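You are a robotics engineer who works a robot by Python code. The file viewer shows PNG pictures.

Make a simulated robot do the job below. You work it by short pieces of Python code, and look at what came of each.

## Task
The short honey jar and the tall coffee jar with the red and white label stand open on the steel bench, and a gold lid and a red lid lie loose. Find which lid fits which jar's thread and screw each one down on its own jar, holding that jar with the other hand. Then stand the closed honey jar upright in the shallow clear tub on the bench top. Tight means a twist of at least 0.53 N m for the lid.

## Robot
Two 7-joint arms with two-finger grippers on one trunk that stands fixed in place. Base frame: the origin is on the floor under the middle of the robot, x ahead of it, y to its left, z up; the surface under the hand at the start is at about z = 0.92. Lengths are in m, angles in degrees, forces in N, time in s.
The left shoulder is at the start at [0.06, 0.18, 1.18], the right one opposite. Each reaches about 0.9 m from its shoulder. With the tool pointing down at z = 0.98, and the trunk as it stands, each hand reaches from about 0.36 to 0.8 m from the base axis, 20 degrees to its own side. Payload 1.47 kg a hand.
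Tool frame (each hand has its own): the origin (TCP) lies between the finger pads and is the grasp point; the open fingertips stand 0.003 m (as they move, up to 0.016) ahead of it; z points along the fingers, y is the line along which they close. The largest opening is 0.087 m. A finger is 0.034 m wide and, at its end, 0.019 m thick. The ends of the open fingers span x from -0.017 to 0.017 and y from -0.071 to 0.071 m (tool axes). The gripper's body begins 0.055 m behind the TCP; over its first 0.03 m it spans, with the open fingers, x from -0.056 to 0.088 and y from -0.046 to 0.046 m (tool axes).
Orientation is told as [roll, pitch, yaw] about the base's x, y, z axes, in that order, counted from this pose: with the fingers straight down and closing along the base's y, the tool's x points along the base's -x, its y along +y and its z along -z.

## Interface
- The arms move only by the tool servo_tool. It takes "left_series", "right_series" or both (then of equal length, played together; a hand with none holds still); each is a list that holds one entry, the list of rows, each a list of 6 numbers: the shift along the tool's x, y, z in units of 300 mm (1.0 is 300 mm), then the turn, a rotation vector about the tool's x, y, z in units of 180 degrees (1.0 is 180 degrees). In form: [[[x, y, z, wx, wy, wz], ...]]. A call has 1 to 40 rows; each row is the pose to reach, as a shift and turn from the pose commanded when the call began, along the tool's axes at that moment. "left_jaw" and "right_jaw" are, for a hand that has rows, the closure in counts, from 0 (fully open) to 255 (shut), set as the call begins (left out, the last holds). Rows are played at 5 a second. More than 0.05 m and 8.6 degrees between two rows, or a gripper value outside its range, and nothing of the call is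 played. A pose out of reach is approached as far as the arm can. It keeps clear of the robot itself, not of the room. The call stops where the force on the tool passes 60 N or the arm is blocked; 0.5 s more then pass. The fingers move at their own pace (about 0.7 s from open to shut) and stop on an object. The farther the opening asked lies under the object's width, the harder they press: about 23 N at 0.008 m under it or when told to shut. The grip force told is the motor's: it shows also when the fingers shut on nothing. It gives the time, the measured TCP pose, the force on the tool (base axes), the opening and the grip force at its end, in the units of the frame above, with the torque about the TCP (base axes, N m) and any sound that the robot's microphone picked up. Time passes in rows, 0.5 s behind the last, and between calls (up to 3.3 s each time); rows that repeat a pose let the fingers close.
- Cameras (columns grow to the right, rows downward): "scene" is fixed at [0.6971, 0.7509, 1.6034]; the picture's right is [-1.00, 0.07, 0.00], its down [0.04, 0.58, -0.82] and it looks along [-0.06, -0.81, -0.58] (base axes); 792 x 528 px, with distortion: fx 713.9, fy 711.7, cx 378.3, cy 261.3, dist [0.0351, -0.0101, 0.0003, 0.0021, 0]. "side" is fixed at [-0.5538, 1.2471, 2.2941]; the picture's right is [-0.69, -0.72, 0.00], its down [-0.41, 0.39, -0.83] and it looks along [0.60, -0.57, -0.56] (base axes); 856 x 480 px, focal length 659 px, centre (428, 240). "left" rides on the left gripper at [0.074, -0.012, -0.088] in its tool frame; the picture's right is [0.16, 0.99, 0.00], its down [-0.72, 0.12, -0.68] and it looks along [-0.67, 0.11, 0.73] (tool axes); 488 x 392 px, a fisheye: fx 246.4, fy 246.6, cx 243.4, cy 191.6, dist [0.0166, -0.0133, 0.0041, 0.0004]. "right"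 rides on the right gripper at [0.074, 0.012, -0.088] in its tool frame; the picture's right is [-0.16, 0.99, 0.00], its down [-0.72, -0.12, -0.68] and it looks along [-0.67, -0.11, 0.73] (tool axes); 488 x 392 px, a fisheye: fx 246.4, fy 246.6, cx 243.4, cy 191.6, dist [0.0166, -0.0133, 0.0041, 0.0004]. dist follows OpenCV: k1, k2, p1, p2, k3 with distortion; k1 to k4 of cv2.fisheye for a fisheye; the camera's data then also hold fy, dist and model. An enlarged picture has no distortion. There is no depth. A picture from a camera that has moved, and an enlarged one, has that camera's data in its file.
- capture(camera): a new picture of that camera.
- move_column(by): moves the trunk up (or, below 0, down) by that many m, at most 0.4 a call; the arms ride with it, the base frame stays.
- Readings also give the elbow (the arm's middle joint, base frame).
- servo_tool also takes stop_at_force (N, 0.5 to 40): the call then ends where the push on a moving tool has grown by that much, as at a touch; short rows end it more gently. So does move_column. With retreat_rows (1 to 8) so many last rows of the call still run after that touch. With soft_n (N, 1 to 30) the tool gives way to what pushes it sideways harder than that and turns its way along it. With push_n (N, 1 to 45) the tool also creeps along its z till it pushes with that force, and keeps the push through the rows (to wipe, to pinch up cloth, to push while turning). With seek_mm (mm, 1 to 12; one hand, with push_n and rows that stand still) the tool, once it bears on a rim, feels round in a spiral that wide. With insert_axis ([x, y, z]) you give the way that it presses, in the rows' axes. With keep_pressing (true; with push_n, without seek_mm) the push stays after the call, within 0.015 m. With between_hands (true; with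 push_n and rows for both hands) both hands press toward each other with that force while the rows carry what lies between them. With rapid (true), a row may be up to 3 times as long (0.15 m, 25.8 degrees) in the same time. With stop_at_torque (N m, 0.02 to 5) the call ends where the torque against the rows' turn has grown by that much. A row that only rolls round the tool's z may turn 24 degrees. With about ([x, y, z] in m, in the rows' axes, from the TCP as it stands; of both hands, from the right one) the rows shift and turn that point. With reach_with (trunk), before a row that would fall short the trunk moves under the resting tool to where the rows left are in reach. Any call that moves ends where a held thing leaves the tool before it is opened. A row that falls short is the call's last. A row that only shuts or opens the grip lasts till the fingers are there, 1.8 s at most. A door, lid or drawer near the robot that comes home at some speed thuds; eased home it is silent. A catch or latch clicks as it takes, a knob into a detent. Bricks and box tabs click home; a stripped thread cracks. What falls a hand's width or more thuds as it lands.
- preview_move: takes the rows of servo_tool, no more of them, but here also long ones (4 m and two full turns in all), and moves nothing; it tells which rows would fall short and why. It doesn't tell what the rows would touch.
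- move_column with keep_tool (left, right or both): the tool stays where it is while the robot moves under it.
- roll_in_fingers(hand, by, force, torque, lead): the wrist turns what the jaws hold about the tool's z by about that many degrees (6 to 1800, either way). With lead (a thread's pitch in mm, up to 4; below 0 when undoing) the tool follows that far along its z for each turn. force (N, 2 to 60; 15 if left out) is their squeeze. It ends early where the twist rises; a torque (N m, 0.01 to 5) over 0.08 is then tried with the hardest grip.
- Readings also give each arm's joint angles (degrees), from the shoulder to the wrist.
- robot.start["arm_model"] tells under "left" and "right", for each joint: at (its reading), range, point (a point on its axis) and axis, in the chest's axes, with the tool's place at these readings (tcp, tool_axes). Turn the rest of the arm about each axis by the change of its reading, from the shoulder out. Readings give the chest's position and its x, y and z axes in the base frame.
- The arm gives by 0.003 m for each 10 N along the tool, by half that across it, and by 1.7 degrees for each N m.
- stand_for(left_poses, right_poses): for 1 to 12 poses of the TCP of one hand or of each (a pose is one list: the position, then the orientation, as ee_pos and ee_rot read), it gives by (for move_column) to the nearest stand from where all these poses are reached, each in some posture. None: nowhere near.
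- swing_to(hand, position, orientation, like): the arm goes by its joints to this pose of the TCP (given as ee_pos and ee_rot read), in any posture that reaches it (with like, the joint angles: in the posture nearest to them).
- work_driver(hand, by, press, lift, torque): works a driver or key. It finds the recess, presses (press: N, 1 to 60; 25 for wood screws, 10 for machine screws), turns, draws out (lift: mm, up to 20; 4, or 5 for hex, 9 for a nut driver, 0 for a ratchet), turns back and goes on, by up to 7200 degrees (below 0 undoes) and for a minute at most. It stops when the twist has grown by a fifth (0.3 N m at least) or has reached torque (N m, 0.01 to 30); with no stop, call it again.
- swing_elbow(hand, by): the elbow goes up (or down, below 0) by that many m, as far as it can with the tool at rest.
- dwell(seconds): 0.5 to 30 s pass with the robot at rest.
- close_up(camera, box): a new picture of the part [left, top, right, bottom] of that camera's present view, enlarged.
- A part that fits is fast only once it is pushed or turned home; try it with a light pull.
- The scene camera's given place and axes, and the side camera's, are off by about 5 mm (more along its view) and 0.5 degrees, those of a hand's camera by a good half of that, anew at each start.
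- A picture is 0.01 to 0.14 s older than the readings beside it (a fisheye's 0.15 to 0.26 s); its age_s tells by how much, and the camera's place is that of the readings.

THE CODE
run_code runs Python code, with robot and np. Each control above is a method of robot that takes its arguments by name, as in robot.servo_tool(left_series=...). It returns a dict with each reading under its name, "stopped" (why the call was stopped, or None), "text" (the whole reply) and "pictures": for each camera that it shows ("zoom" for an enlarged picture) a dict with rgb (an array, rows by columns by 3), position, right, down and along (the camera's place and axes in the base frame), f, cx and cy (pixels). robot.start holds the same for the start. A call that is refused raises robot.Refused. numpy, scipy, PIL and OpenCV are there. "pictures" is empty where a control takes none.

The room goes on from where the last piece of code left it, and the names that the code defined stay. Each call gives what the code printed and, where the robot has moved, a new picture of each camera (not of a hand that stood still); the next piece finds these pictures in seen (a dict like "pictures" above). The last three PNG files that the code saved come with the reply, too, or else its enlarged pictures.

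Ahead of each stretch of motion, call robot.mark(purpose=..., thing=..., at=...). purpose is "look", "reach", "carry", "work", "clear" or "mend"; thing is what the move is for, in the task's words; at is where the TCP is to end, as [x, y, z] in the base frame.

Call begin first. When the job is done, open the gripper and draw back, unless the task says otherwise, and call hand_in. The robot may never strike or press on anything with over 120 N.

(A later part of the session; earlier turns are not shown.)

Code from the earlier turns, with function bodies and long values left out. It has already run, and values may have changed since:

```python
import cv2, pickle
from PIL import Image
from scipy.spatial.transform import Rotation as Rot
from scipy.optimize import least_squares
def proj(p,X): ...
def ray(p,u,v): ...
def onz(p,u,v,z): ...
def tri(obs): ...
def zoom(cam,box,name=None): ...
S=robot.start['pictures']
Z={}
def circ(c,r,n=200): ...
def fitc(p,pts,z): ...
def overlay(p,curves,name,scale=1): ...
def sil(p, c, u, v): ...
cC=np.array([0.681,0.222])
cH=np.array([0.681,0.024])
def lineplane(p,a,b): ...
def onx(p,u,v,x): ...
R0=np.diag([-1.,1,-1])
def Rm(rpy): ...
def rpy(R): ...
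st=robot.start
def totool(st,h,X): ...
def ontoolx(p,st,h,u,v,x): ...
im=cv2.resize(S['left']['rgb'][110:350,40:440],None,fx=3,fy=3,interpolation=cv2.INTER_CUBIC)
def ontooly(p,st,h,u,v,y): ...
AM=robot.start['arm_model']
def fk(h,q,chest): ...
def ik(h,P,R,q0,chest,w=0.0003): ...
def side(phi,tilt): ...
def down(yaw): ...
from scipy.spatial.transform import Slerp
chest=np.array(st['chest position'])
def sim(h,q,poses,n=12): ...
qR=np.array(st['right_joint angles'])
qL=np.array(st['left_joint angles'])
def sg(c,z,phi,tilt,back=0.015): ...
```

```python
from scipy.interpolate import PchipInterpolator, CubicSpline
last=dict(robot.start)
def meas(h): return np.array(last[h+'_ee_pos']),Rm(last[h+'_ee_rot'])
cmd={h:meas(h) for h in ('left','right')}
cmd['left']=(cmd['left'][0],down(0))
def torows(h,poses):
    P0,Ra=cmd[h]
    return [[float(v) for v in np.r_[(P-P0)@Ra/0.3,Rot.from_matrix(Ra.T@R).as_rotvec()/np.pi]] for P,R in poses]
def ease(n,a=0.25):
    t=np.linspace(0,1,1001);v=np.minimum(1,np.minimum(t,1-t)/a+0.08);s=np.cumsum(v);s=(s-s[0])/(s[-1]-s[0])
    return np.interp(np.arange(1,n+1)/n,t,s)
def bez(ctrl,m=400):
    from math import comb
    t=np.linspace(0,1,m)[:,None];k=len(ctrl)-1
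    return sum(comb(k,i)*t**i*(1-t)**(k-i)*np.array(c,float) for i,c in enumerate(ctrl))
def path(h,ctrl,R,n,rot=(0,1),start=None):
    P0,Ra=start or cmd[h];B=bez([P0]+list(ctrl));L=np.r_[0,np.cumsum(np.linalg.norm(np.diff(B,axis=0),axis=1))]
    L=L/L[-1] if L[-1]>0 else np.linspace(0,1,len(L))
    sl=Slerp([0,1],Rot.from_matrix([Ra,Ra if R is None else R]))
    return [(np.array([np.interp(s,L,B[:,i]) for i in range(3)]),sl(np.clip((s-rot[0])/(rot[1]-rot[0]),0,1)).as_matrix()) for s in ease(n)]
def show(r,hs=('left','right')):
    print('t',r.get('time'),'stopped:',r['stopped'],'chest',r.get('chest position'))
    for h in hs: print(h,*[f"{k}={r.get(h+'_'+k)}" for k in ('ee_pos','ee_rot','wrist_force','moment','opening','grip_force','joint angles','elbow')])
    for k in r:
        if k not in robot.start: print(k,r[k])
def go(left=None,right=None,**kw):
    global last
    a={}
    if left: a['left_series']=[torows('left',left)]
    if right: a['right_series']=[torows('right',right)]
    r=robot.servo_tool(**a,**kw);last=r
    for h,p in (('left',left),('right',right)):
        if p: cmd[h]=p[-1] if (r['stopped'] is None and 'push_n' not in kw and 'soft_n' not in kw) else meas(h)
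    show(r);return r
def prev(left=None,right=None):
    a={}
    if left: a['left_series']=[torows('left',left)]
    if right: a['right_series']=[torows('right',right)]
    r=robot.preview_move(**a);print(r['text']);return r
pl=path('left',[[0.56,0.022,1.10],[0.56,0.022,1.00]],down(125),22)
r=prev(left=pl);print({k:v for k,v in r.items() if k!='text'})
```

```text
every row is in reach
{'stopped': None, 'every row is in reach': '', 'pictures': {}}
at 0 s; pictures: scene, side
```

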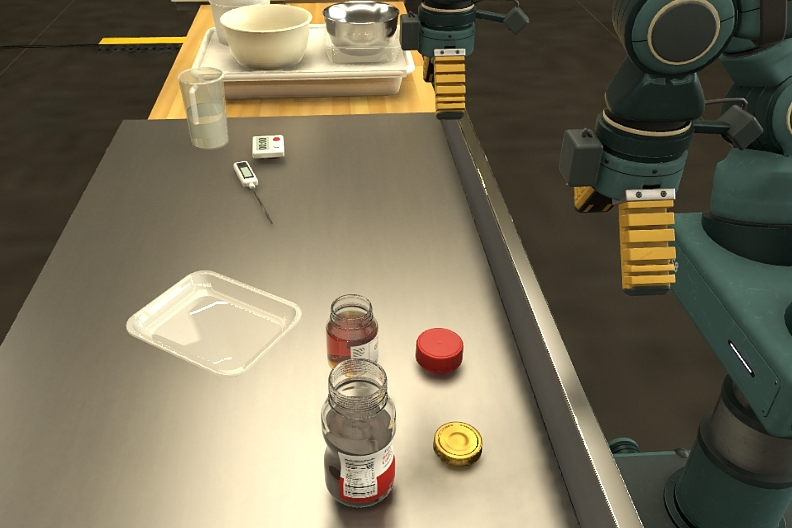

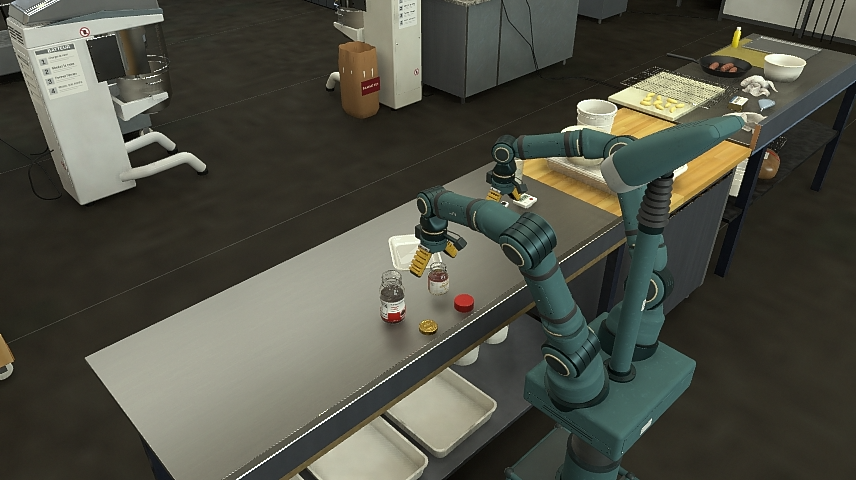

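```python
pl=path('left',[[0.555,0.035,1.08],[0.56,0.022,0.995]],down(125),22)
robot.mark(purpose='reach',thing='red lid',at=[0.56,0.022,0.94])
r=go(left=pl,left_jaw=55)
print(r['text'])
```

```text
t 4.8 stopped: None chest [0.0295, -0.0003, 1.1803]
left ee_pos=[0.5612, 0.0222, 0.9945] ee_rot=[0.3, 0.1, 124.9] wrist_force=[0.0, -0.2, 0.4] moment=[-0.01, 0.03, -0.02] opening=0.0694 grip_force=3.0 joint angles=[-26.6, 50.4, -13.8, 95.9, -12.5, 41.4, 151.9] elbow=[0.3347, 0.1269, 1.4144]
right ee_pos=[0.5527, -0.1262, 1.2424] ee_rot=[0.0, 0.0, 0.0] wrist_force=[0.7, 0.4, 0.6] moment=[-0.02, -0.01, -0.01] opening=0.0866 grip_force=0.1 joint angles=[-11.3, 24.8, 5.9, 87.9, -22.5, 74.7, 24.2] elbow=[0.2416, -0.2499, 1.491]
left joints allow a turn about the tool's z of [360.0, -70.0]
time: 4.8
left_ee_pos: [0.5612, 0.0222, 0.9945]
left_ee_rot: [0.3, 0.1, 124.9]
left_wrist_force: [0.0, -0.2, 0.4]
left_moment: [-0.01, 0.03, -0.02]
left_opening: 0.0694
left_grip_force: 3.0
left_joint angles: [-26.6, 50.4, -13.8, 95.9, -12.5, 41.4, 151.9]
left_elbow: [0.3347, 0.1269, 1.4144]
right_ee_pos: [0.5527, -0.1262, 1.2424]
right_ee_rot: [0.0, 0.0, 0.0]
right_wrist_force: [0.7, 0.4, 0.6]
right_moment: [-0.02, -0.01, -0.01]
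right_opening: 0.0866
right_grip_force: 0.1
right_joint angles: [-11.3, 24.8, 5.9, 87.9, -22.5, 74.7, 24.2]
right_elbow: [0.2416, -0.2499, 1.491]
left joints allow a turn about the tool's z of: [360.0, -70.0]
trunk travel left (down, up): [-0.18, 0.05]
chest position: [0.0295, -0.0003, 1.1803]
chest axes: [[1.0, 0.0, 0.0], [0.0, 1.0, 0.0001], [0.0, -0.0001, 1.0]]
at 5 s; pictures: scene, left, side
```

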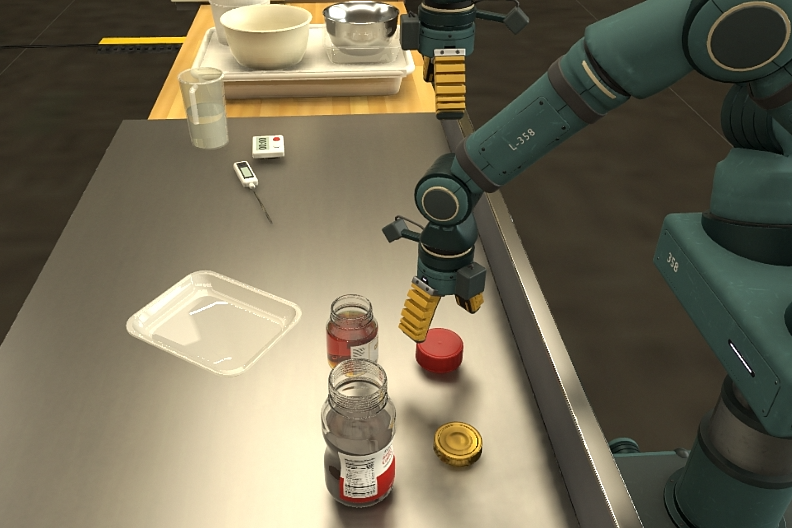

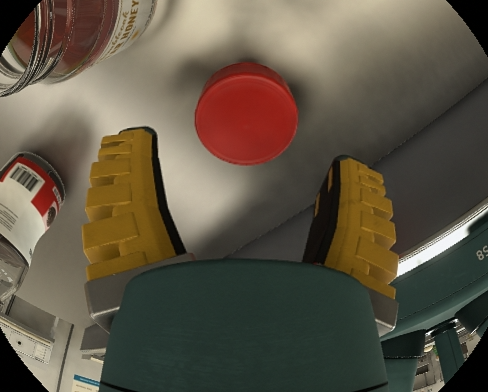

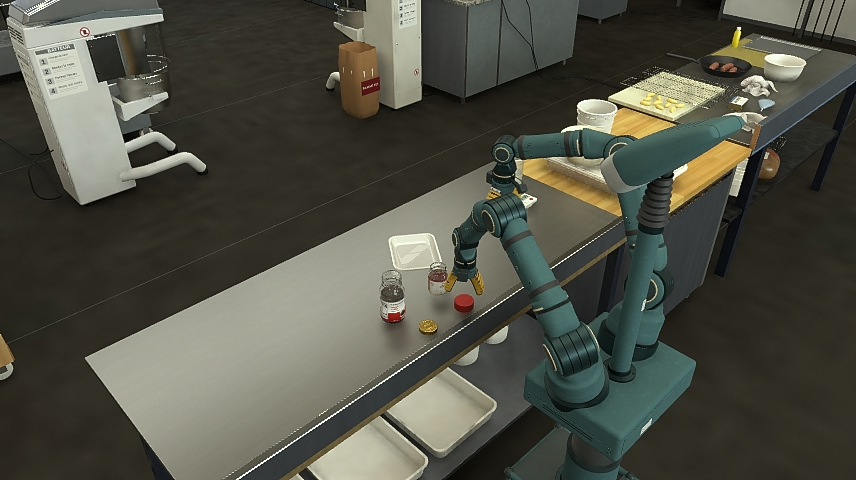

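```python
H={}
H['red1']=(dict(last),seen['left'])
Z['l_red']=zoom('left',[170,45,325,180],'a.png')
Z['g4']=zoom('side',[425,250,505,320],'b.png')
Z['g5']=zoom('scene',[370,250,520,380],'c.png')
def redmask(p):
    a=p['rgb'].astype(float);m=((a[...,0]>1.9*a[...,1])&(a[...,0]>50)).astype(np.uint8)
    n,l,s,c=cv2.connectedComponentsWithStats(m);k=1+np.argmax(s[1:,4])
    return max(cv2.findContours((l==k).astype(np.uint8),cv2.RETR_EXTERNAL,cv2.CHAIN_APPROX_NONE)[0],key=len)[:,0,:].astype(float)
def hulld(p,X,pts):
    h=cv2.convexHull(proj(p,X).astype(np.float32))
    return np.array([cv2.pointPolygonTest(h,(float(u),float(v)),True) for u,v in pts])
for k in ['l_red','sl']:
  p=Z[k];ct=redmask(p)[::4]
  for zb in [0.916,0.918,0.92]:
    s=least_squares(lambda q:hulld(p,np.r_[circ([q[0],q[1],zb+q[3]],q[2]),circ([q[0],q[1],zb],q[2]+0.0006)],ct)-0.5,[0.56,0.022,0.032,0.025],diff_step=1e-3,x_scale=0.001,loss='soft_l1')
    print(k,zb,s.x.round(4),np.std(s.fun).round(2))
for uv in [(156,133),(159,160),(168,205),(186,252),(334,160),(327,180),(313,220),(304,260)]:
    print(uv,ontoolx(seen['left'],last,'left',*uv,0.017),ontoolx(seen['left'],last,'left',*uv,-0.017))
```

```text
l_red 0.916 [0.561  0.0175 0.0333 0.0266] 1.22
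l_red 0.918 [0.5616 0.017  0.0329 0.0262] 1.22
l_red 0.92 [0.5622 0.0164 0.0325 0.0259] 1.22
sl 0.916 [0.5624 0.0282 0.0312 0.032 ] 4.03
sl 0.918 [0.5628 0.0303 0.0311 0.0319] 4.03
sl 0.92 [0.5632 0.0324 0.0311 0.0318] 4.03
(156, 133) [ 0.017  -0.0418  0.0059] [-0.017  -0.0601  0.0618]
(159, 160) [ 0.017  -0.0348 -0.014 ] [-0.017  -0.0489  0.0303]
(168, 205) [ 0.017  -0.0259 -0.0367] [-0.017  -0.0347 -0.0058]
(186, 252) [ 0.017  -0.0174 -0.0532] [-0.017  -0.0213 -0.0319]
(334, 160) [0.017  0.0424 0.0034] [-0.017   0.0737  0.0579]
(327, 180) [ 0.017   0.0339 -0.0132] [-0.017   0.0601  0.0316]
(313, 220) [ 0.017   0.0223 -0.0364] [-0.017   0.0418 -0.0053]
(304, 260) [ 0.017   0.0163 -0.0526] [-0.017   0.0322 -0.031 ]
at 5 s; pictures: a.png, b.png, c.png
```

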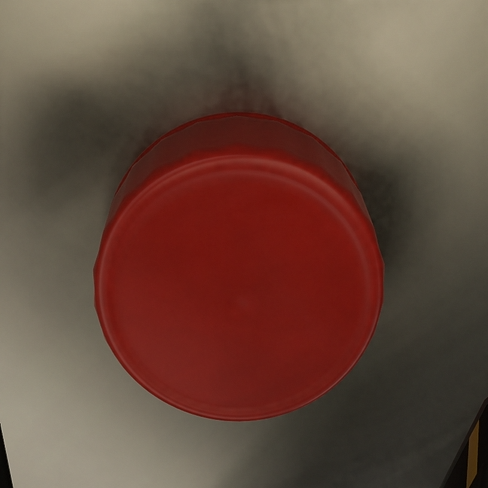

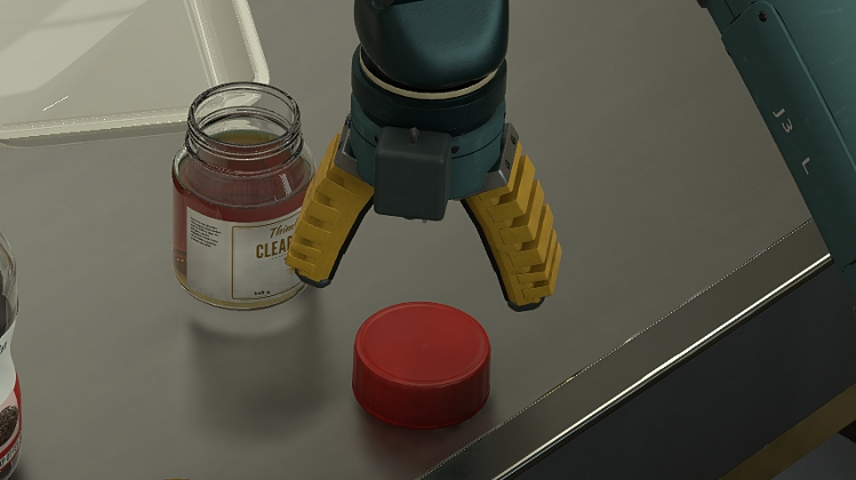

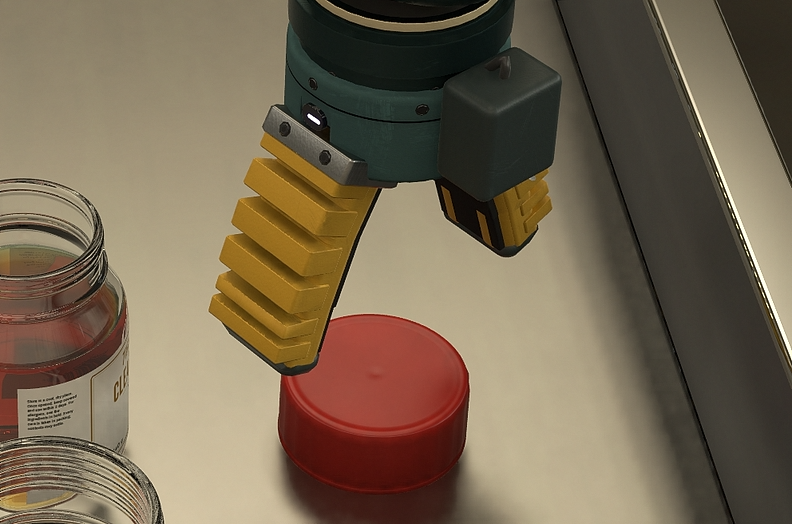

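```python
st1=H['red1'][0]
def corr(p,e):
    q=dict(p);A=np.c_[p['right'],p['down'],p['along']]
    q['position']=p['position']+A@e[:3];B=A@Rot.from_rotvec(e[3:]).as_matrix()
    q['right'],q['down'],q['along']=B.T;return q
print({k:v for k,v in Z['l_red'].items() if k!='rgb'});print({k:v for k,v in H['red1'][1].items() if k!='rgb'})
cams=['scene','side','left','right']
OBS=[('red','scene',Z['sl'],329,164),('red','side',Z['g4'],422,341),('red','left',Z['l1'],129,156),('red','right',Z['r1'],90,343),('red','left',Z['l_red'],244,305),
('gold','scene',Z['sg'],397,239),('gold','side',Z['s_c'],538,394),('gold','left',Z['l1'],336,182),('gold','right',Z['r1'],210,320),
('cof','scene',Z['sc'],405,197),('cof','side',Z['s_c'],317.5,97),('cof','left',Z['l1'],353.5,409),('cof','right',Z['r1'],287,451),
('hon','scene',Z['sh'],369,127),('hon','side',Z['g4'],244,115),('hon','right',Z['tub2'],403,62)]
GO=[('scene',Z['g3'],st,'right',(1,0),311.5,150),('scene',Z['g3'],st,'right',(1,1),199,132),('scene',Z['g3'],st,'right',(1,-1),409,130),
('scene',Z['g1'],st,'left',(1,0),565,289),('scene',Z['g1'],st,'left',(1,1),484,272),
('scene',Z['g5'],st1,'left',(-1,0),312.5,83),('scene',Z['g5'],st1,'left',(-1,1),422.5,109),
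('side',Z['g2'],st,'left',(1,0),336,285),('side',Z['g2'],st,'left',(1,-1),392,299),('side',Z['g2'],st,'right',(1,0),643,46),('side',Z['g2'],st,'right',(1,-1),683,59),('side',Z['g4'],st1,'left',(1,1),455,149)]
PT={'red':[0.56,0.02,0.943],'gold':[0.56,0.182,0.93],'cof':[0.681,0.222,1.079],'hon':[0.681,0.023,1.014]}
def bundle(verbose=True):
    global E,PT
    names=list(PT)
    def unpack(x):
        return {c:x[6*i:6*i+6] for i,c in enumerate(cams)},{n:x[27+3*i:30+3*i] for i,n in enumerate(names)},x[24:27]
    def err(p,X,u,v):
        d=ray(p,u,v);w=X-p['position'];return w-d*(w@d)
    def f(x):
        E,P,g=unpack(x);res=[]
        for n,c,p,u,v in OBS:
            dist=np.linalg.norm(P[n]-p['position'])
            res+=list(err(corr(p,E[c]),P[n],u,v)/(0.0006 if c in('scene','side') else 0.0005+0.002*dist))
        for c,p,s,h,(sy,k),u,v in GO:
            a=np.pi/2+k*g[2];X=np.array(s[h+'_ee_pos'])+Rm(s[h+'_ee_rot'])@[g[0]*np.cos(a),sy*g[0]*np.sin(a),g[1]]
            res+=list(err(corr(p,E[c]),X,u,v)/0.0008)
        for c in cams:
            k=1 if c in('scene','side') else 0.55
            res+=list(E[c]/(k*np.array([0.004,0.004,0.006,0.006,0.006,0.006])))
        return np.array(res)
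    s=least_squares(f,np.r_[np.zeros(24),0.035,-0.09,1.05,np.concatenate([PT[n] for n in names])],x_scale=0.001,loss='soft_l1',f_scale=1.5)
    E,PT,g=unpack(s.x);sd=np.sqrt(np.diag(np.linalg.inv(s.jac.T@s.jac)))
    for c in cams: print(c,(E[c][:3]*1000).round(1),np.degrees(E[c][3:]).round(2))
    for i,n in enumerate(names): print(n,PT[n].round(4),sd[27+3*i:30+3*i].round(4))
    print(g,np.linalg.norm(s.fun[:-24].reshape(-1,3),axis=1).round(1))
bundle()
```

```text
{'position': array([ 0.6132, -0.0326,  1.0839]), 'right': array([-0.7197, -0.6943,  0.0048]), 'down': array([-0.5065,  0.5297,  0.6803]), 'along': array([-0.4749,  0.4872, -0.7329]), 'f': 659.4, 'cx': 229.9, 'cy': 490.9, 'age_s': 0.217}
{'position': array([ 0.6132, -0.0326,  1.0839]), 'right': array([-0.7197, -0.6943,  0.0048]), 'down': array([-0.5065,  0.5297,  0.6803]), 'along': array([-0.4749,  0.4872, -0.7329]), 'f': 246.4, 'cx': 243.4, 'cy': 191.6, 'fy': 246.6, 'dist': array([ 0.0166, -0.0133,  0.0041,  0.0004]), 'model': 'fisheye', 'age_s': 0.217}
scene [ 0.2  1.6 -2.4] [ 0.18 -0.   -0.07]
side [ -1.3   5.4 -37.7] [0.26 0.14 0.13]
left [-0.7  1.   1.3] [-0.22  0.07 -0.1 ]
right [-1.6  0.5  0.4] [-0.03 -0.04 -0.06]
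red [0.5597 0.0186 0.9427] [0.0008 0.0009 0.0025]
gold [0.5601 0.1805 0.9289] [0.0009 0.001  0.0025]
cof [0.6811 0.2213 1.0799] [0.0009 0.001  0.0023]
hon [0.6809 0.0189 1.0131] [0.0008 0.0012 0.0025]
[ 0.03604023 -0.08966289  1.00421982] [1.5 1.  0.4 0.8 0.7 0.  0.2 0.6 0.6 0.7 1.  0.9 0.2 0.2 0.3 0.3 0.5 0.7
 0.3 0.7 0.7 1.  1.8 3.4 0.7 0.9 9.  1.2]
at 5 s; pictures: none, as the robot has not moved
```

```python
import inspect
GO=[g for i,g in enumerate(GO) if i not in (7,10)]
_ls=least_squares
def least_squares_lin(*a,**k):
    k.pop('loss',None);k.pop('f_scale',None);return _ls(*a,**k)
least_squares=least_squares_lin;bundle();least_squares=_ls
p=corr(Z['l_red'],E['left']);ct=redmask(p)[::4]
for zb in [0.914,0.916,0.918]:
    s=least_squares(lambda q:hulld(p,np.r_[circ([q[0],q[1],zb+q[3]],q[2]),circ([q[0],q[1],zb],q[2]+0.0006)],ct)-0.5,[0.56,0.022,0.032,0.025],diff_step=1e-3,x_scale=0.001,loss='soft_l1')
    print(zb,s.x.round(4),fitc(corr(Z['sl'],E['scene']),[(186,245),(240,320),(330,344),(410,326),(464,260)],zb))
```

```text
scene [0.8 2.4 0.5] [ 0.19 -0.03 -0.1 ]
side [  0.6   1.3 -19.3] [0.11 0.1  0.18]
left [-1.3  1.   2.8] [-0.18  0.07 -0.09]
right [-0.9  0.1  1.3] [-0.01 -0.03 -0.05]
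red [0.56   0.0193 0.9429] [0.0006 0.0009 0.0023]
gold [0.5602 0.1804 0.9296] [0.0008 0.001  0.0024]
cof [0.6806 0.2207 1.0794] [0.0008 0.0009 0.0022]
hon [0.6806 0.0194 1.0126] [0.0008 0.0011 0.0024]
[ 0.03576636 -0.08810069  1.0304101 ] [1.2 0.7 0.7 0.7 0.7 0.6 0.7 0.7 0.5 0.1 0.3 0.6 0.2 0.2 0.2 0.2 0.5 0.4
 0.5 0.4 0.3 1.4 1.1 1.1 2.9 1.1]
0.914 [0.5594 0.0209 0.0334 0.0267] (array([0.5598, 0.0166, 0.0328]), np.float64(0.0003))
0.916 [0.56   0.0203 0.033  0.0264] (array([0.5602, 0.0187, 0.0327]), np.float64(0.0003))
0.918 [0.5606 0.0197 0.0326 0.026 ] (array([0.5606, 0.0209, 0.0326]), np.float64(0.0003))
at 5 s; pictures: none, as the robot has not moved
```

```python
print(fk('left',last['left_joint angles'],np.array(last['chest position']))[0])
cmd['left']=(0.3*cmd['left'][0]+0.7*meas('left')[0],Rm([0.15,0.05,125]))
robot.mark(purpose='reach',thing='red lid',at=[0.5602,0.0198,0.933])
r=go(left=path('left',[[0.5602,0.0198,0.96],[0.5602,0.0198,0.933]],down(125),6))
if r['stopped'] is None and abs(r['left_wrist_force'][2])<3:
    r=go(left=[cmd['left']]*2,left_jaw=255)
Z['g6']=zoom('side',[435,275,495,320],'a.png')
Z['g7']=zoom('scene',[375,295,507,385],'b.png')
```

```text
[0.55944115 0.02099413 0.99515656]
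t 6.5 stopped: None chest [0.0295, -0.0002, 1.1803]
left ee_pos=[0.5596, 0.0194, 0.9324] ee_rot=[-0.3, -0.1, 124.7] wrist_force=[0.0, 0.0, 0.5] moment=[-0.03, 0.02, -0.03] opening=0.0694 grip_force=3.1 joint angles=[-25.6, 57.6, -14.9, 95.2, -12.2, 34.5, 152.1] elbow=[0.3592, 0.1118, 1.3808]
right ee_pos=[0.5527, -0.126, 1.2424] ee_rot=[0.0, 0.0, 0.0] wrist_force=[0.2, 0.1, -0.1] moment=[0.01, 0.0, 0.0] opening=0.0866 grip_force=0.1 joint angles=[-11.3, 24.8, 5.9, 87.9, -22.5, 74.6, 24.2] elbow=[0.2416, -0.2499, 1.491]
left joints allow a turn about the tool's z of [360.0, -70.0]
t 7.8 stopped: None chest [0.0294, -0.0002, 1.1803]
left ee_pos=[0.5596, 0.0196, 0.9341] ee_rot=[-0.1, 0.0, 125.1] wrist_force=[-0.7, -0.6, 3.4] moment=[-0.03, 0.05, -0.05] opening=0.0646 grip_force=19.3 joint angles=[-25.5, 57.4, -14.8, 95.3, -11.9, 34.7, 152.1] elbow=[0.356, 0.1148, 1.3808]
right ee_pos=[0.5526, -0.126, 1.2424] ee_rot=[0.0, 0.0, 0.0] wrist_force=[0.1, -0.1, -0.7] moment=[0.04, -0.01, 0.03] opening=0.0866 grip_force=0.1 joint angles=[-11.3, 24.8, 5.9, 87.9, -22.5, 74.7, 24.2] elbow=[0.2416, -0.2499, 1.491]
left_mean force [-0.71, -0.25, 2.14]
right_mean force [-0.12, -0.15, 0.14]
left joints allow a turn about the tool's z of [360.0, -70.0]
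at 8 s; pictures: scene, left, side, a.png, b.png
```

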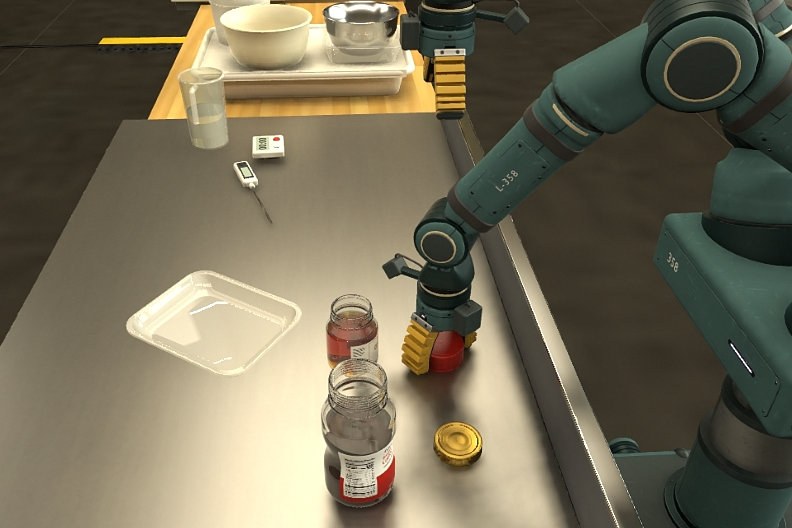

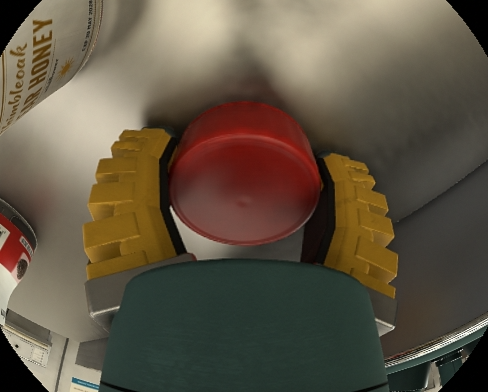

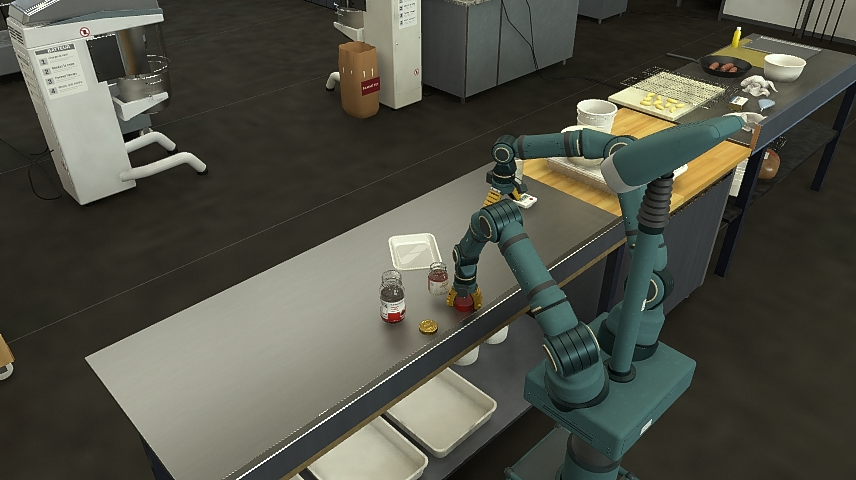

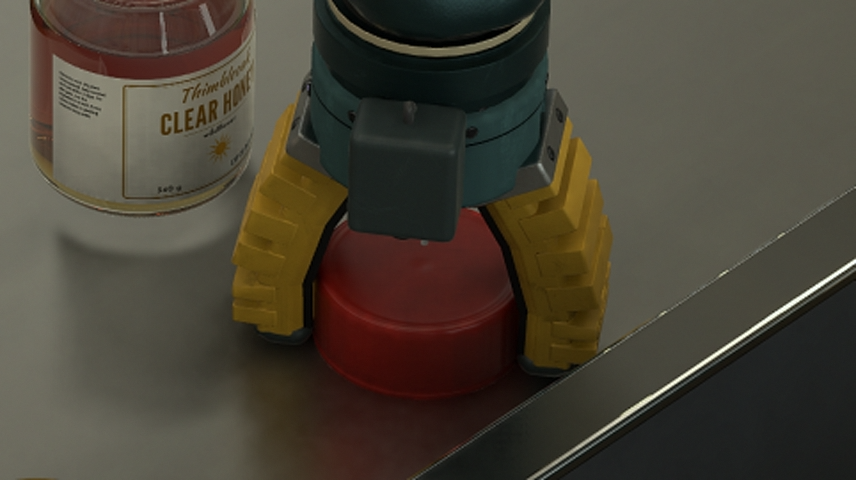

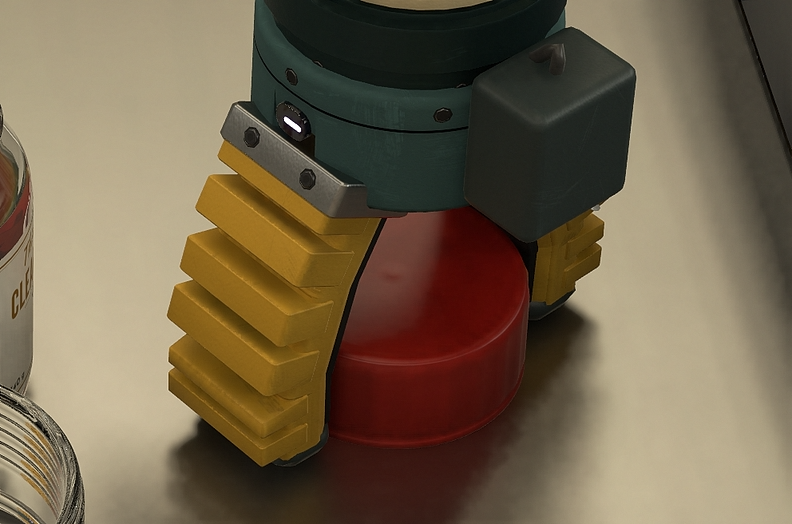

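```python
def totoolcam(p,s,h):
    R=Rm(s[h+'_ee_rot']);q=dict(p);q['position']=totool(s,h,p['position'])
    for k in ('right','down','along'): q[k]=p[k]@R
    return q
def red_in_hand():
    p=totoolcam(corr(zoom('left',[150,85,340,260],'c.png'),E['left']),last,'left');return p
pr=red_in_hand();Z['red_held0']=pr
def box(x,y,z,n=4):
    return np.array(np.meshgrid(np.linspace(*x,n),np.linspace(*y,n),np.linspace(*z,n))).reshape(3,-1).T
def cloud(h,half=0.06):
    s=-1 if h=='left' else 1;t=np.linspace(0,2*np.pi,12,endpoint=False)
    P=[np.c_[r*np.cos(t),r*np.sin(t),np.full(12,z)] for z,r in [(-0.056,.036),(-0.085,.037),(-0.115,.037),(-0.15,.04)]]
    P.append(box((-0.058,-0.035),(-0.018,0.018),(-0.103,-0.064)))
    P.append(np.array([[x,s*0.012+y,z] for x,z in [(0.082,-0.079),(0.098,-0.097),(0.08,-0.116),(0.064,-0.097),(0.05,-0.11),(0.08,-0.124),(0.05,-0.125)] for y in (-0.015,0,0.015)]))
    for sg_ in (1,-1):
        for a in np.linspace(0,1,5):
            for (y0,z0),(y1,z1) in [((0.019,-0.051),(half,0.003 if half>0.05 else 0.013)),((0.045,-0.066),(half+0.019,-0.012 if half>0.05 else 0.01))]:
                P.append(np.array([[x,sg_*(y0+(y1-y0)*a),z0+(z1-z0)*a] for x in(-0.017,0,0.017)]))
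    return np.vstack(P)
ZB=0.917
OBJ={'cof':(0.6806,0.2207,0.0405,1.08),'hon':(0.6806,0.0194,0.035,1.014),'gold':(0.5602,0.1804,0.03,0.931)}
def dobj(X):
    d={}
    for k,(x,y,r,z) in OBJ.items(): 
        a=np.hypot(X[:,0]-x,X[:,1]-y)-r;b=X[:,2]-z;d[k]=np.hypot(np.maximum(a,0),np.maximum(b,0))+np.minimum(np.maximum(a,b),0)
    d['bench']=X[:,2]-ZB;d['up']=np.hypot(np.maximum(np.abs(X[:,0]-0.434)-0.014,0),np.maximum(X[:,2]-1.011,0));return d
from scipy.spatial.distance import cdist
def check(left=None,right=None,hl=0.033,hr=0.06):
    n=len(left or right);q={h:np.array(last[h+'_joint angles']) for h in cmd};best={};ch=np.array(last['chest position'])
    for i in range(n):
        C={}
        for h,ps,hf in (('left',left,hl),('right',right,hr)):
            P,R=ps[i] if ps else cmd[h];q[h],e=ik(h,P,R,q[h],ch);j=fk(h,q[h],ch)[2]
            G=cloud(h,hf)@R.T+P;A=np.linspace(j[3],j[5],10);X=np.r_[G,A];rad=np.r_[np.zeros(len(G)),np.linspace(0.06,0.046,10)];C[h]=(X,rad)
            if ps:
                for k,v in dobj(X).items(): best[h[0]+'_'+k]=min(best.get(h[0]+'_'+k,(9,0)),(round(float((v-rad).min()),3),i))
        D=cdist(C['left'][0],C['right'][0])-C['left'][1][:,None]-C['right'][1][None]
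        best['LR']=min(best.get('LR',(9,0)),(round(float(D.min()),3),i))
    print(best,{h:q[h].round(0).tolist() for h in q})
    for h,ps in (('left',left),('right',right)):
        if ps:
            a=[cmd[h]]+ps;print(h,'max step',max(np.linalg.norm(a[i+1][0]-a[i][0]) for i in range(n)).round(4),max(np.degrees(Rot.from_matrix(a[i][1].T@a[i+1][1]).magnitude()) for i in range(n)).round(1))
def pad(p,n,pre=0,h=None): 
    p=([cmd[h]]*pre if pre else [])+p
    return p+[p[-1]]*(n-len(p))
cC=PT['cof'][:2].copy();cH=PT['hon'][:2].copy()
pl=pad(path('left',[[0.56,0.02,1.07],[0.60,0.14,1.16],[*cC,1.125]],down(140),15),26)
Pp,Rp=sg(cC,0.978,52,13,0.085)
pr_=path('right',[[0.585,-0.02,1.22],[0.59,0.105,1.06],Pp],Rp,26)
check(pl,pr_);prev(pl,pr_)
```

```text
{'l_cof': (0.032, 14), 'l_hon': (0.035, 0), 'l_gold': (0.091, 0), 'l_bench': (0.009, 0), 'l_up': (0.06, 0), 'r_cof': (0.056, 25), 'r_hon': (0.025, 21), 'r_gold': (0.049, 25), 'r_bench': (0.038, 25), 'r_up': (-0.037, 25), 'LR': (0.007, 5)} {'left': [-10.0, 48.0, -18.0, 63.0, -7.0, 70.0, 140.0], 'right': [34.0, 105.0, 73.0, 99.0, 21.0, -26.0, 45.0]}
left max step 0.0298 1.3
right max step 0.0189 6.8
every row is in reach
at 8 s; pictures: scene, side, c.png
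```

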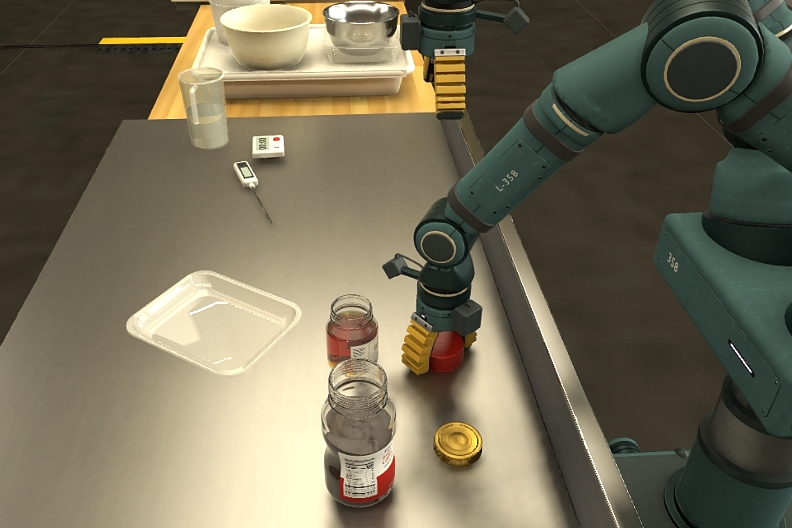

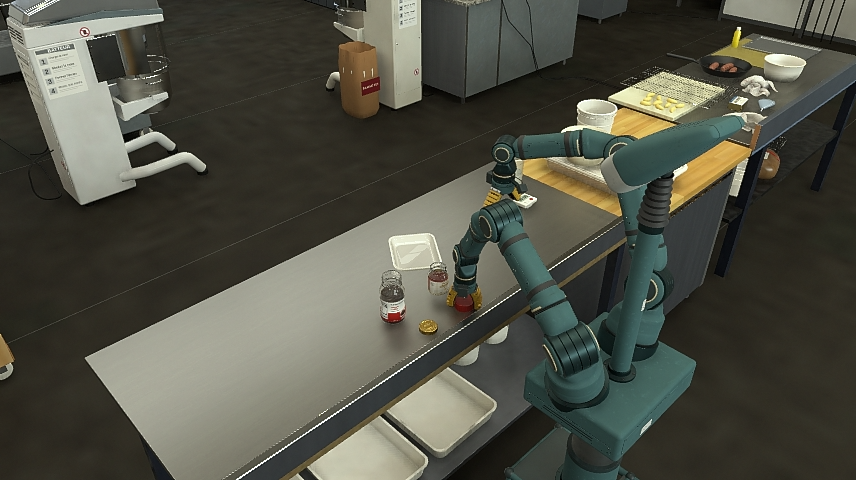

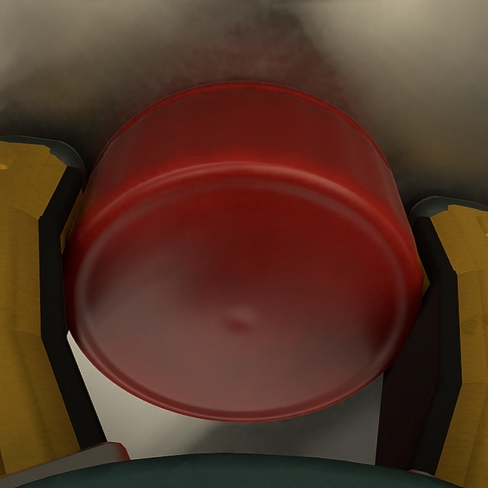

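```python
ch=np.array(last['chest position']);qR=np.array(last['right_joint angles'])
qT,e=ik('right',Pp,Rp,np.array([-1,66,18,98,137,36,-14.]),ch);print(qT.round(0),e)
N=22
js=[fk('right',qR+(qT-qR)*s,ch) for s in ease(N)]
print(np.array([np.r_[j[0],j[1][:,2]] for j in js]).round(3)[::2])
pos=path('right',[[0.585,-0.02,1.22],[0.59,0.105,1.07],Pp],None,N)
pr_=[(pos[i][0],Rot.from_matrix(js[i][1]).as_matrix()) for i in range(N)];pr_[-1]=(Pp,Rp)
pr_=pad(pr_,N+6,6,'right')
pl=pad(path('left',[[0.56,0.025,1.03],[0.58,0.17,1.17],[*cC,1.125]],down(145),15),N+6)
check(pl,pr_);prev(pl,pr_)
```

```text
[ -3.  67.  17.  99. 143.  41. -18.] 6.217087073820796e-05
[[ 5.500e-01 -1.200e-01  1.238e+00 -1.500e-02  2.600e-02 -1.000e+00]
 [ 5.430e-01 -8.500e-02  1.220e+00 -8.800e-02  1.610e-01 -9.830e-01]
 [ 5.300e-01 -2.500e-02  1.199e+00 -2.030e-01  3.940e-01 -8.960e-01]
 [ 5.210e-01  4.000e-02  1.186e+00 -2.850e-01  6.430e-01 -7.110e-01]
 [ 5.250e-01  9.300e-02  1.182e+00 -2.780e-01  8.320e-01 -4.800e-01]
 [ 5.420e-01  1.310e-01  1.178e+00 -1.770e-01  9.500e-01 -2.580e-01]
 [ 5.690e-01  1.550e-01  1.163e+00 -1.000e-03  9.960e-01 -9.200e-02]
 [ 5.980e-01  1.650e-01  1.133e+00  2.130e-01  9.770e-01 -1.600e-02]
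 [ 6.220e-01  1.650e-01  1.084e+00  4.180e-01  9.070e-01 -4.500e-02]
 [ 6.310e-01  1.600e-01  1.034e+00  5.450e-01  8.270e-01 -1.380e-01]
 [ 6.300e-01  1.560e-01  1.003e+00  5.930e-01  7.770e-01 -2.100e-01]]
{'l_cof': (0.032, 9), 'l_hon': (0.035, 0), 'l_gold': (0.088, 2), 'l_bench': (0.009, 0), 'l_up': (0.06, 0), 'r_cof': (0.056, 27), 'r_hon': (0.024, 21), 'r_gold': (0.049, 27), 'r_bench': (0.038, 27), 'r_up': (0.026, 26), 'LR': (0.057, 2)} {'left': [-11.0, 48.0, -19.0, 63.0, -6.0, 70.0, 145.0], 'right': [9.0, 72.0, 32.0, 99.0, 147.0, 33.0, -36.0]}
left max step 0.0294 1.7
right max step 0.0224 9.5
every row is in reach
at 8 s; pictures: scene, side
```

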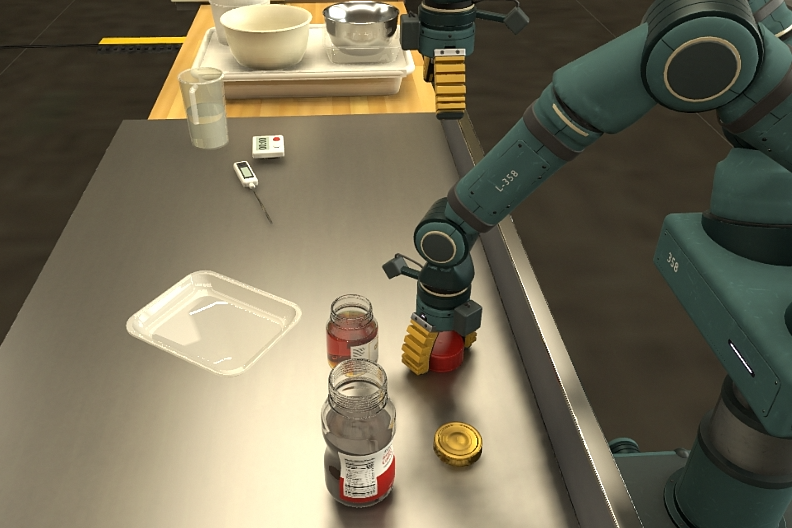

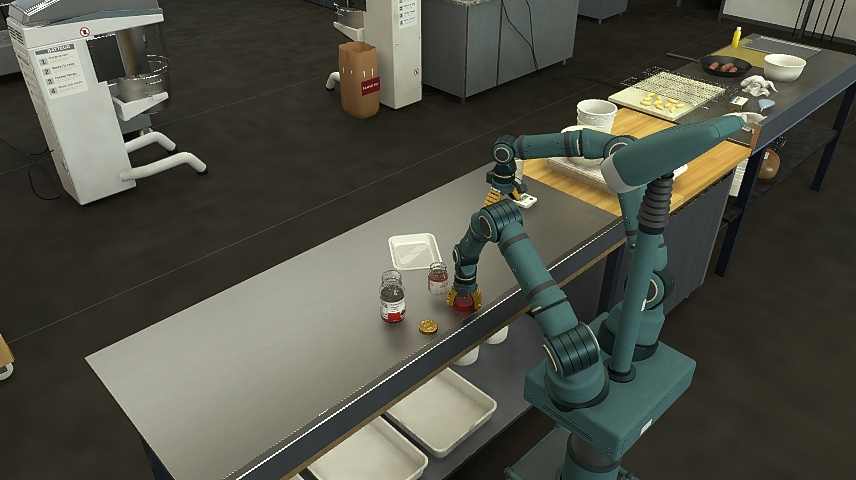

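```python
PgC,RgC=sg(cC,0.981,54,6,0.007)
Pmid=PgC-RgC[:,2]*0.075+[0,0,0.085]
Rmid=side(62,9)
qT,e=ik('right',Pmid,Rmid,np.array([-3,58,17,98,125,40,-5.]),ch);print(qT.round(0),e,Pmid,fk('right',qT,ch)[2][[3,5]])
N=24
js=[fk('right',qR+(qT-qR)*s,ch) for s in ease(N)]
pos=path('right',[[0.565,0.0,1.22],Pmid],None,N)
pr_=[(pos[i][0],Rot.from_matrix(js[i][1]).as_matrix()) for i in range(N)];pr_[-1]=(Pmid,Rmid)
pr_=pad(pr_,N+6,6,'right')
pl=pad(path('left',[[0.56,0.025,1.03],[0.58,0.17,1.17],[*cC,1.125]],down(145),15),N+6)
check(pl,pr_);prev(pl,pr_)
p2=path('right',[PgC-RgC[:,2]*0.045+[0,0,0.01],PgC],RgC,10,start=pr_[-1])
check(pad(pl,40),pr_+p2);prev(pad(pl,40),pr_+p2)
```

```text
[ -2.  60.  18.  98. 120.  37.   3.] 8.269398172415304e-05 [0.63264237 0.15468129 1.07457133] [[ 0.39107343 -0.21213148  1.3315515 ]
 [ 0.54345542 -0.01311931  1.10468078]]
{'l_cof': (0.032, 9), 'l_hon': (0.035, 0), 'l_gold': (0.088, 2), 'l_bench': (0.009, 0), 'l_up': (0.06, 0), 'r_cof': (0.05, 29), 'r_hon': (0.047, 25), 'r_gold': (0.11, 29), 'r_bench': (0.11, 29), 'r_up': (0.088, 29), 'LR': (0.048, 26)} {'left': [-11.0, 48.0, -19.0, 63.0, -6.0, 70.0, 145.0], 'right': [11.0, 66.0, 36.0, 98.0, 121.0, 25.0, -11.0]}
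left max step 0.0294 1.7
right max step 0.018 7.9
every row is in reach
{'l_cof': (0.032, 9), 'l_hon': (0.035, 0), 'l_gold': (0.088, 2), 'l_bench': (0.009, 0), 'l_up': (0.06, 0), 'r_cof': (0.009, 39), 'r_hon': (0.04, 36), 'r_gold': (0.026, 39), 'r_bench': (0.014, 39), 'r_up': (0.038, 39), 'LR': (0.048, 26)} {'left': [-11.0, 48.0, -19.0, 63.0, -6.0, 70.0, 145.0], 'right': [2.0, 83.0, 31.0, 79.0, 131.0, 33.0, -20.0]}
left max step 0.0294 1.7
right max step 0.018 7.9
every row is in reach
at 8 s; pictures: scene, side
```

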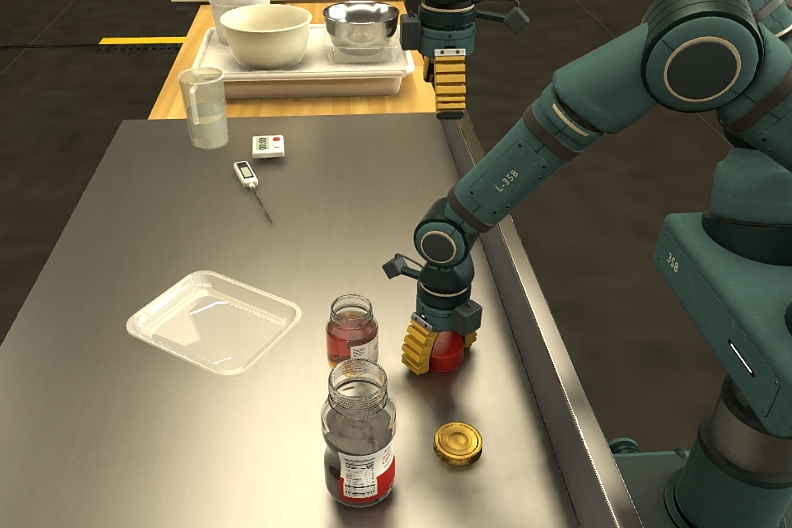

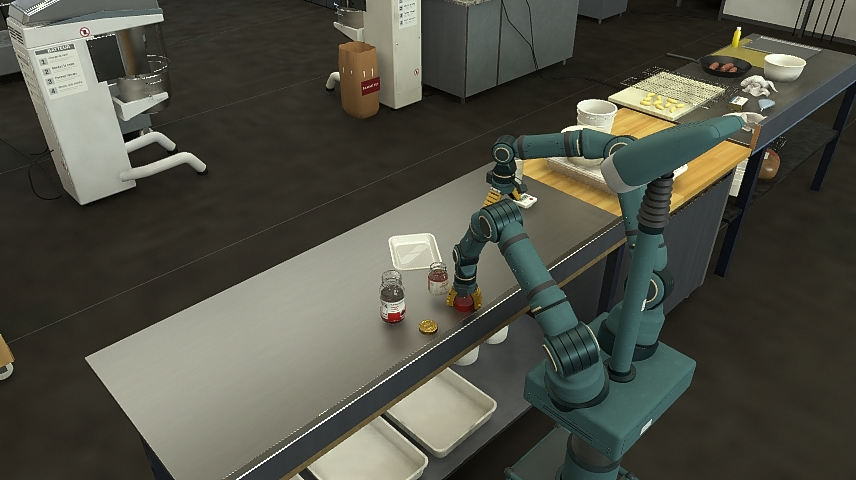

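```python
robot.mark(purpose='carry',thing='red lid',at=[float(cC[0]),float(cC[1]),1.125])
r=go(pl,pr_)
H['mid']=dict(last)
Z['s_hov']=zoom('scene',[280,280,460,430],'a.png')
Z['r_hov']=zoom('right',[150,20,340,240],'b.png')
Z['l_hov']=zoom('left',[150,55,340,260],'c.png')
```

```text
t 14.3 stopped: None chest [0.0298, -0.0003, 1.1801]
left ee_pos=[0.6791, 0.2194, 1.1248] ee_rot=[-0.2, -0.2, 145.0] wrist_force=[-0.1, 0.2, -1.0] moment=[-0.05, 0.01, -0.01] opening=0.0646 grip_force=19.2 joint angles=[-11.0, 48.2, -19.8, 63.1, -6.0, 69.7, 144.6] elbow=[0.3499, 0.2155, 1.3989]
right ee_pos=[0.6333, 0.1539, 1.0734] ee_rot=[-1.3, 81.0, -119.5] wrist_force=[0.0, -0.5, 0.1] moment=[0.05, 0.0, 0.0] opening=0.0866 grip_force=0.0 joint angles=[14.0, 67.4, 40.3, 98.1, 122.7, 22.4, -15.7] elbow=[0.4035, -0.2776, 1.2645]
left joints allow a turn about the tool's z of [340.0, -50.0]
right joints allow a turn about the tool's z of [240.0, -240.0]
at 14 s; pictures: scene, right, left, side, a.png, b.png, c.png
```

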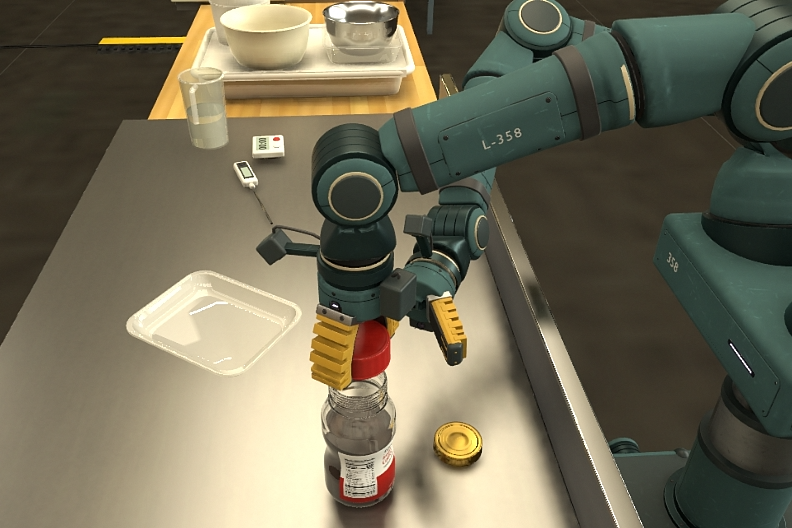

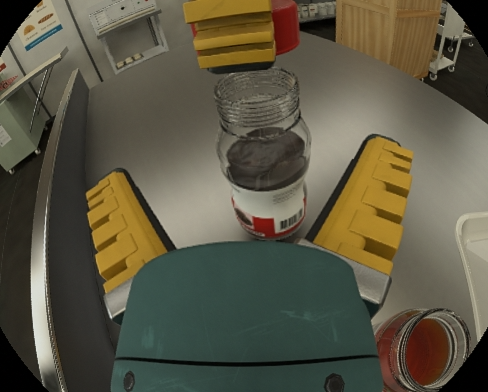

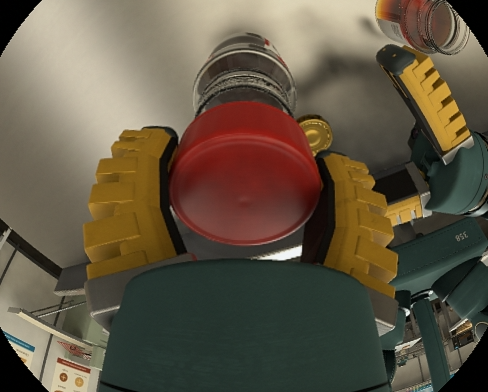

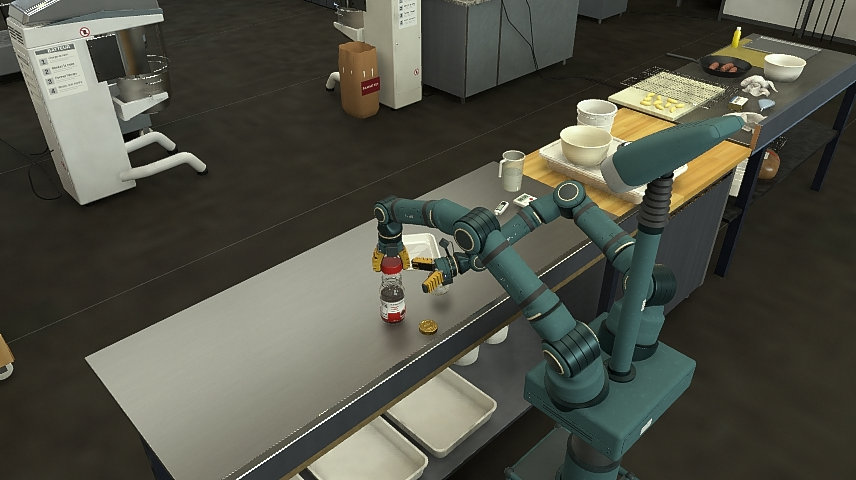

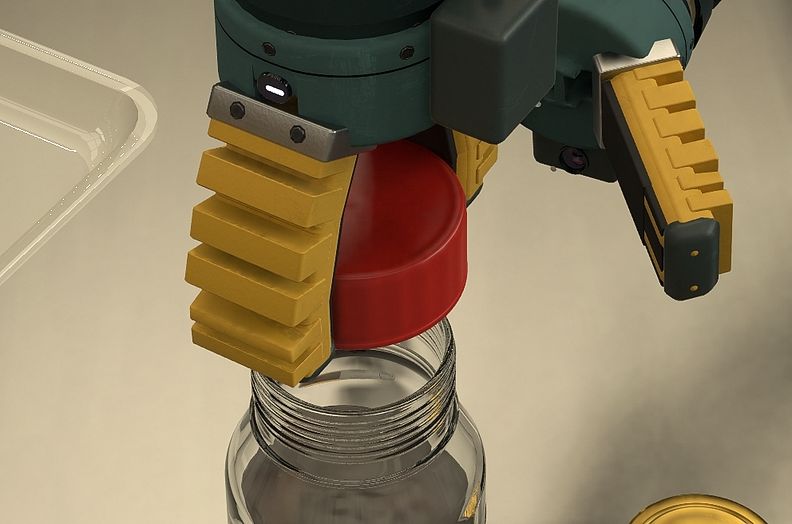

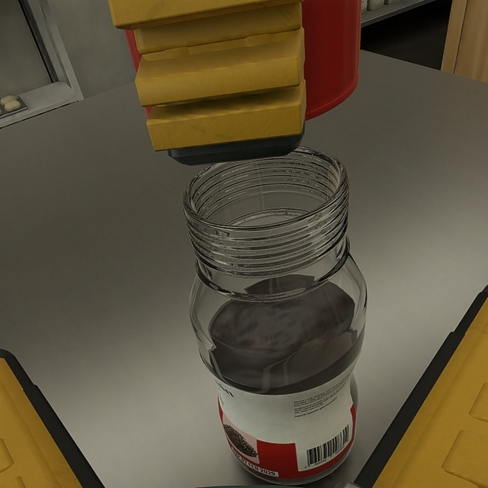

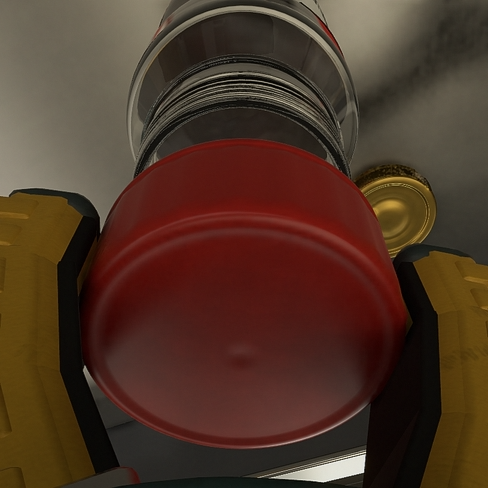

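```python
Z['r_hon']=zoom('right',[365,295,487,391],'a.png')
Z['r_rim']=zoom('right',[200,40,320,150],'b.png')
def lidpts(q,R=0.0326,h=0.0262,Rb=0.0333):
    Rr=Rot.from_rotvec([q[3],q[4],0]).as_matrix()
    return circ([0,0,0],R)@Rr.T+q[:3],circ([0,0,h],Rb)@Rr.T+q[:3]
def fit_red_held(p,dot):
    ct=redmask(p);c=ct.mean(0);ang=np.degrees(np.arctan2(ct[:,1]-c[1],ct[:,0]-c[0]))
    ct=ct[((ang>-135)&(ang<-30))|((ang>45)&(ang<150))][::3]
    def f(q):
        a,b=lidpts(q/1000)
        return np.r_[hulld(p,np.r_[a,b],ct)-0.5,3*(proj(p,q[:3]/1000-[0,0,0.0005])[0]-dot)]
    s=least_squares(f,[0.1,0.1,-9,1,1],jac=lambda q:np.array([(f(q+e)-f(q-e))/(2*e.sum()) for e in np.diag([.1,.1,.1,3,3])]).T,loss='cauchy')
    print((s.x[:3]).round(2),np.degrees(s.x[3:]/1000).round(2),np.median(np.abs(s.fun)).round(2),s.fun[-2:]/3);return s.x/1000
q0=fit_red_held(Z['red_held0'],[238,320])
p=totoolcam(corr(Z['l_hov'],E['left']),last,'left')
q1=fit_red_held(p,[240,355])
overlay(p,list(lidpts(q1))+[totool(last,'left',circ(PT['cof'],0.0293))],'c.png',2)
```

```text
[  0.21  -0.58 -12.29] [-1.8  -1.18] 0.32 [ 0.10649366 -3.37846116]
[ -3.15  -1.58 -11.73] [-1.09  3.62] 2.04 [-0.26092263 -2.34705702]
at 14 s; pictures: a.png, b.png, c.png
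```

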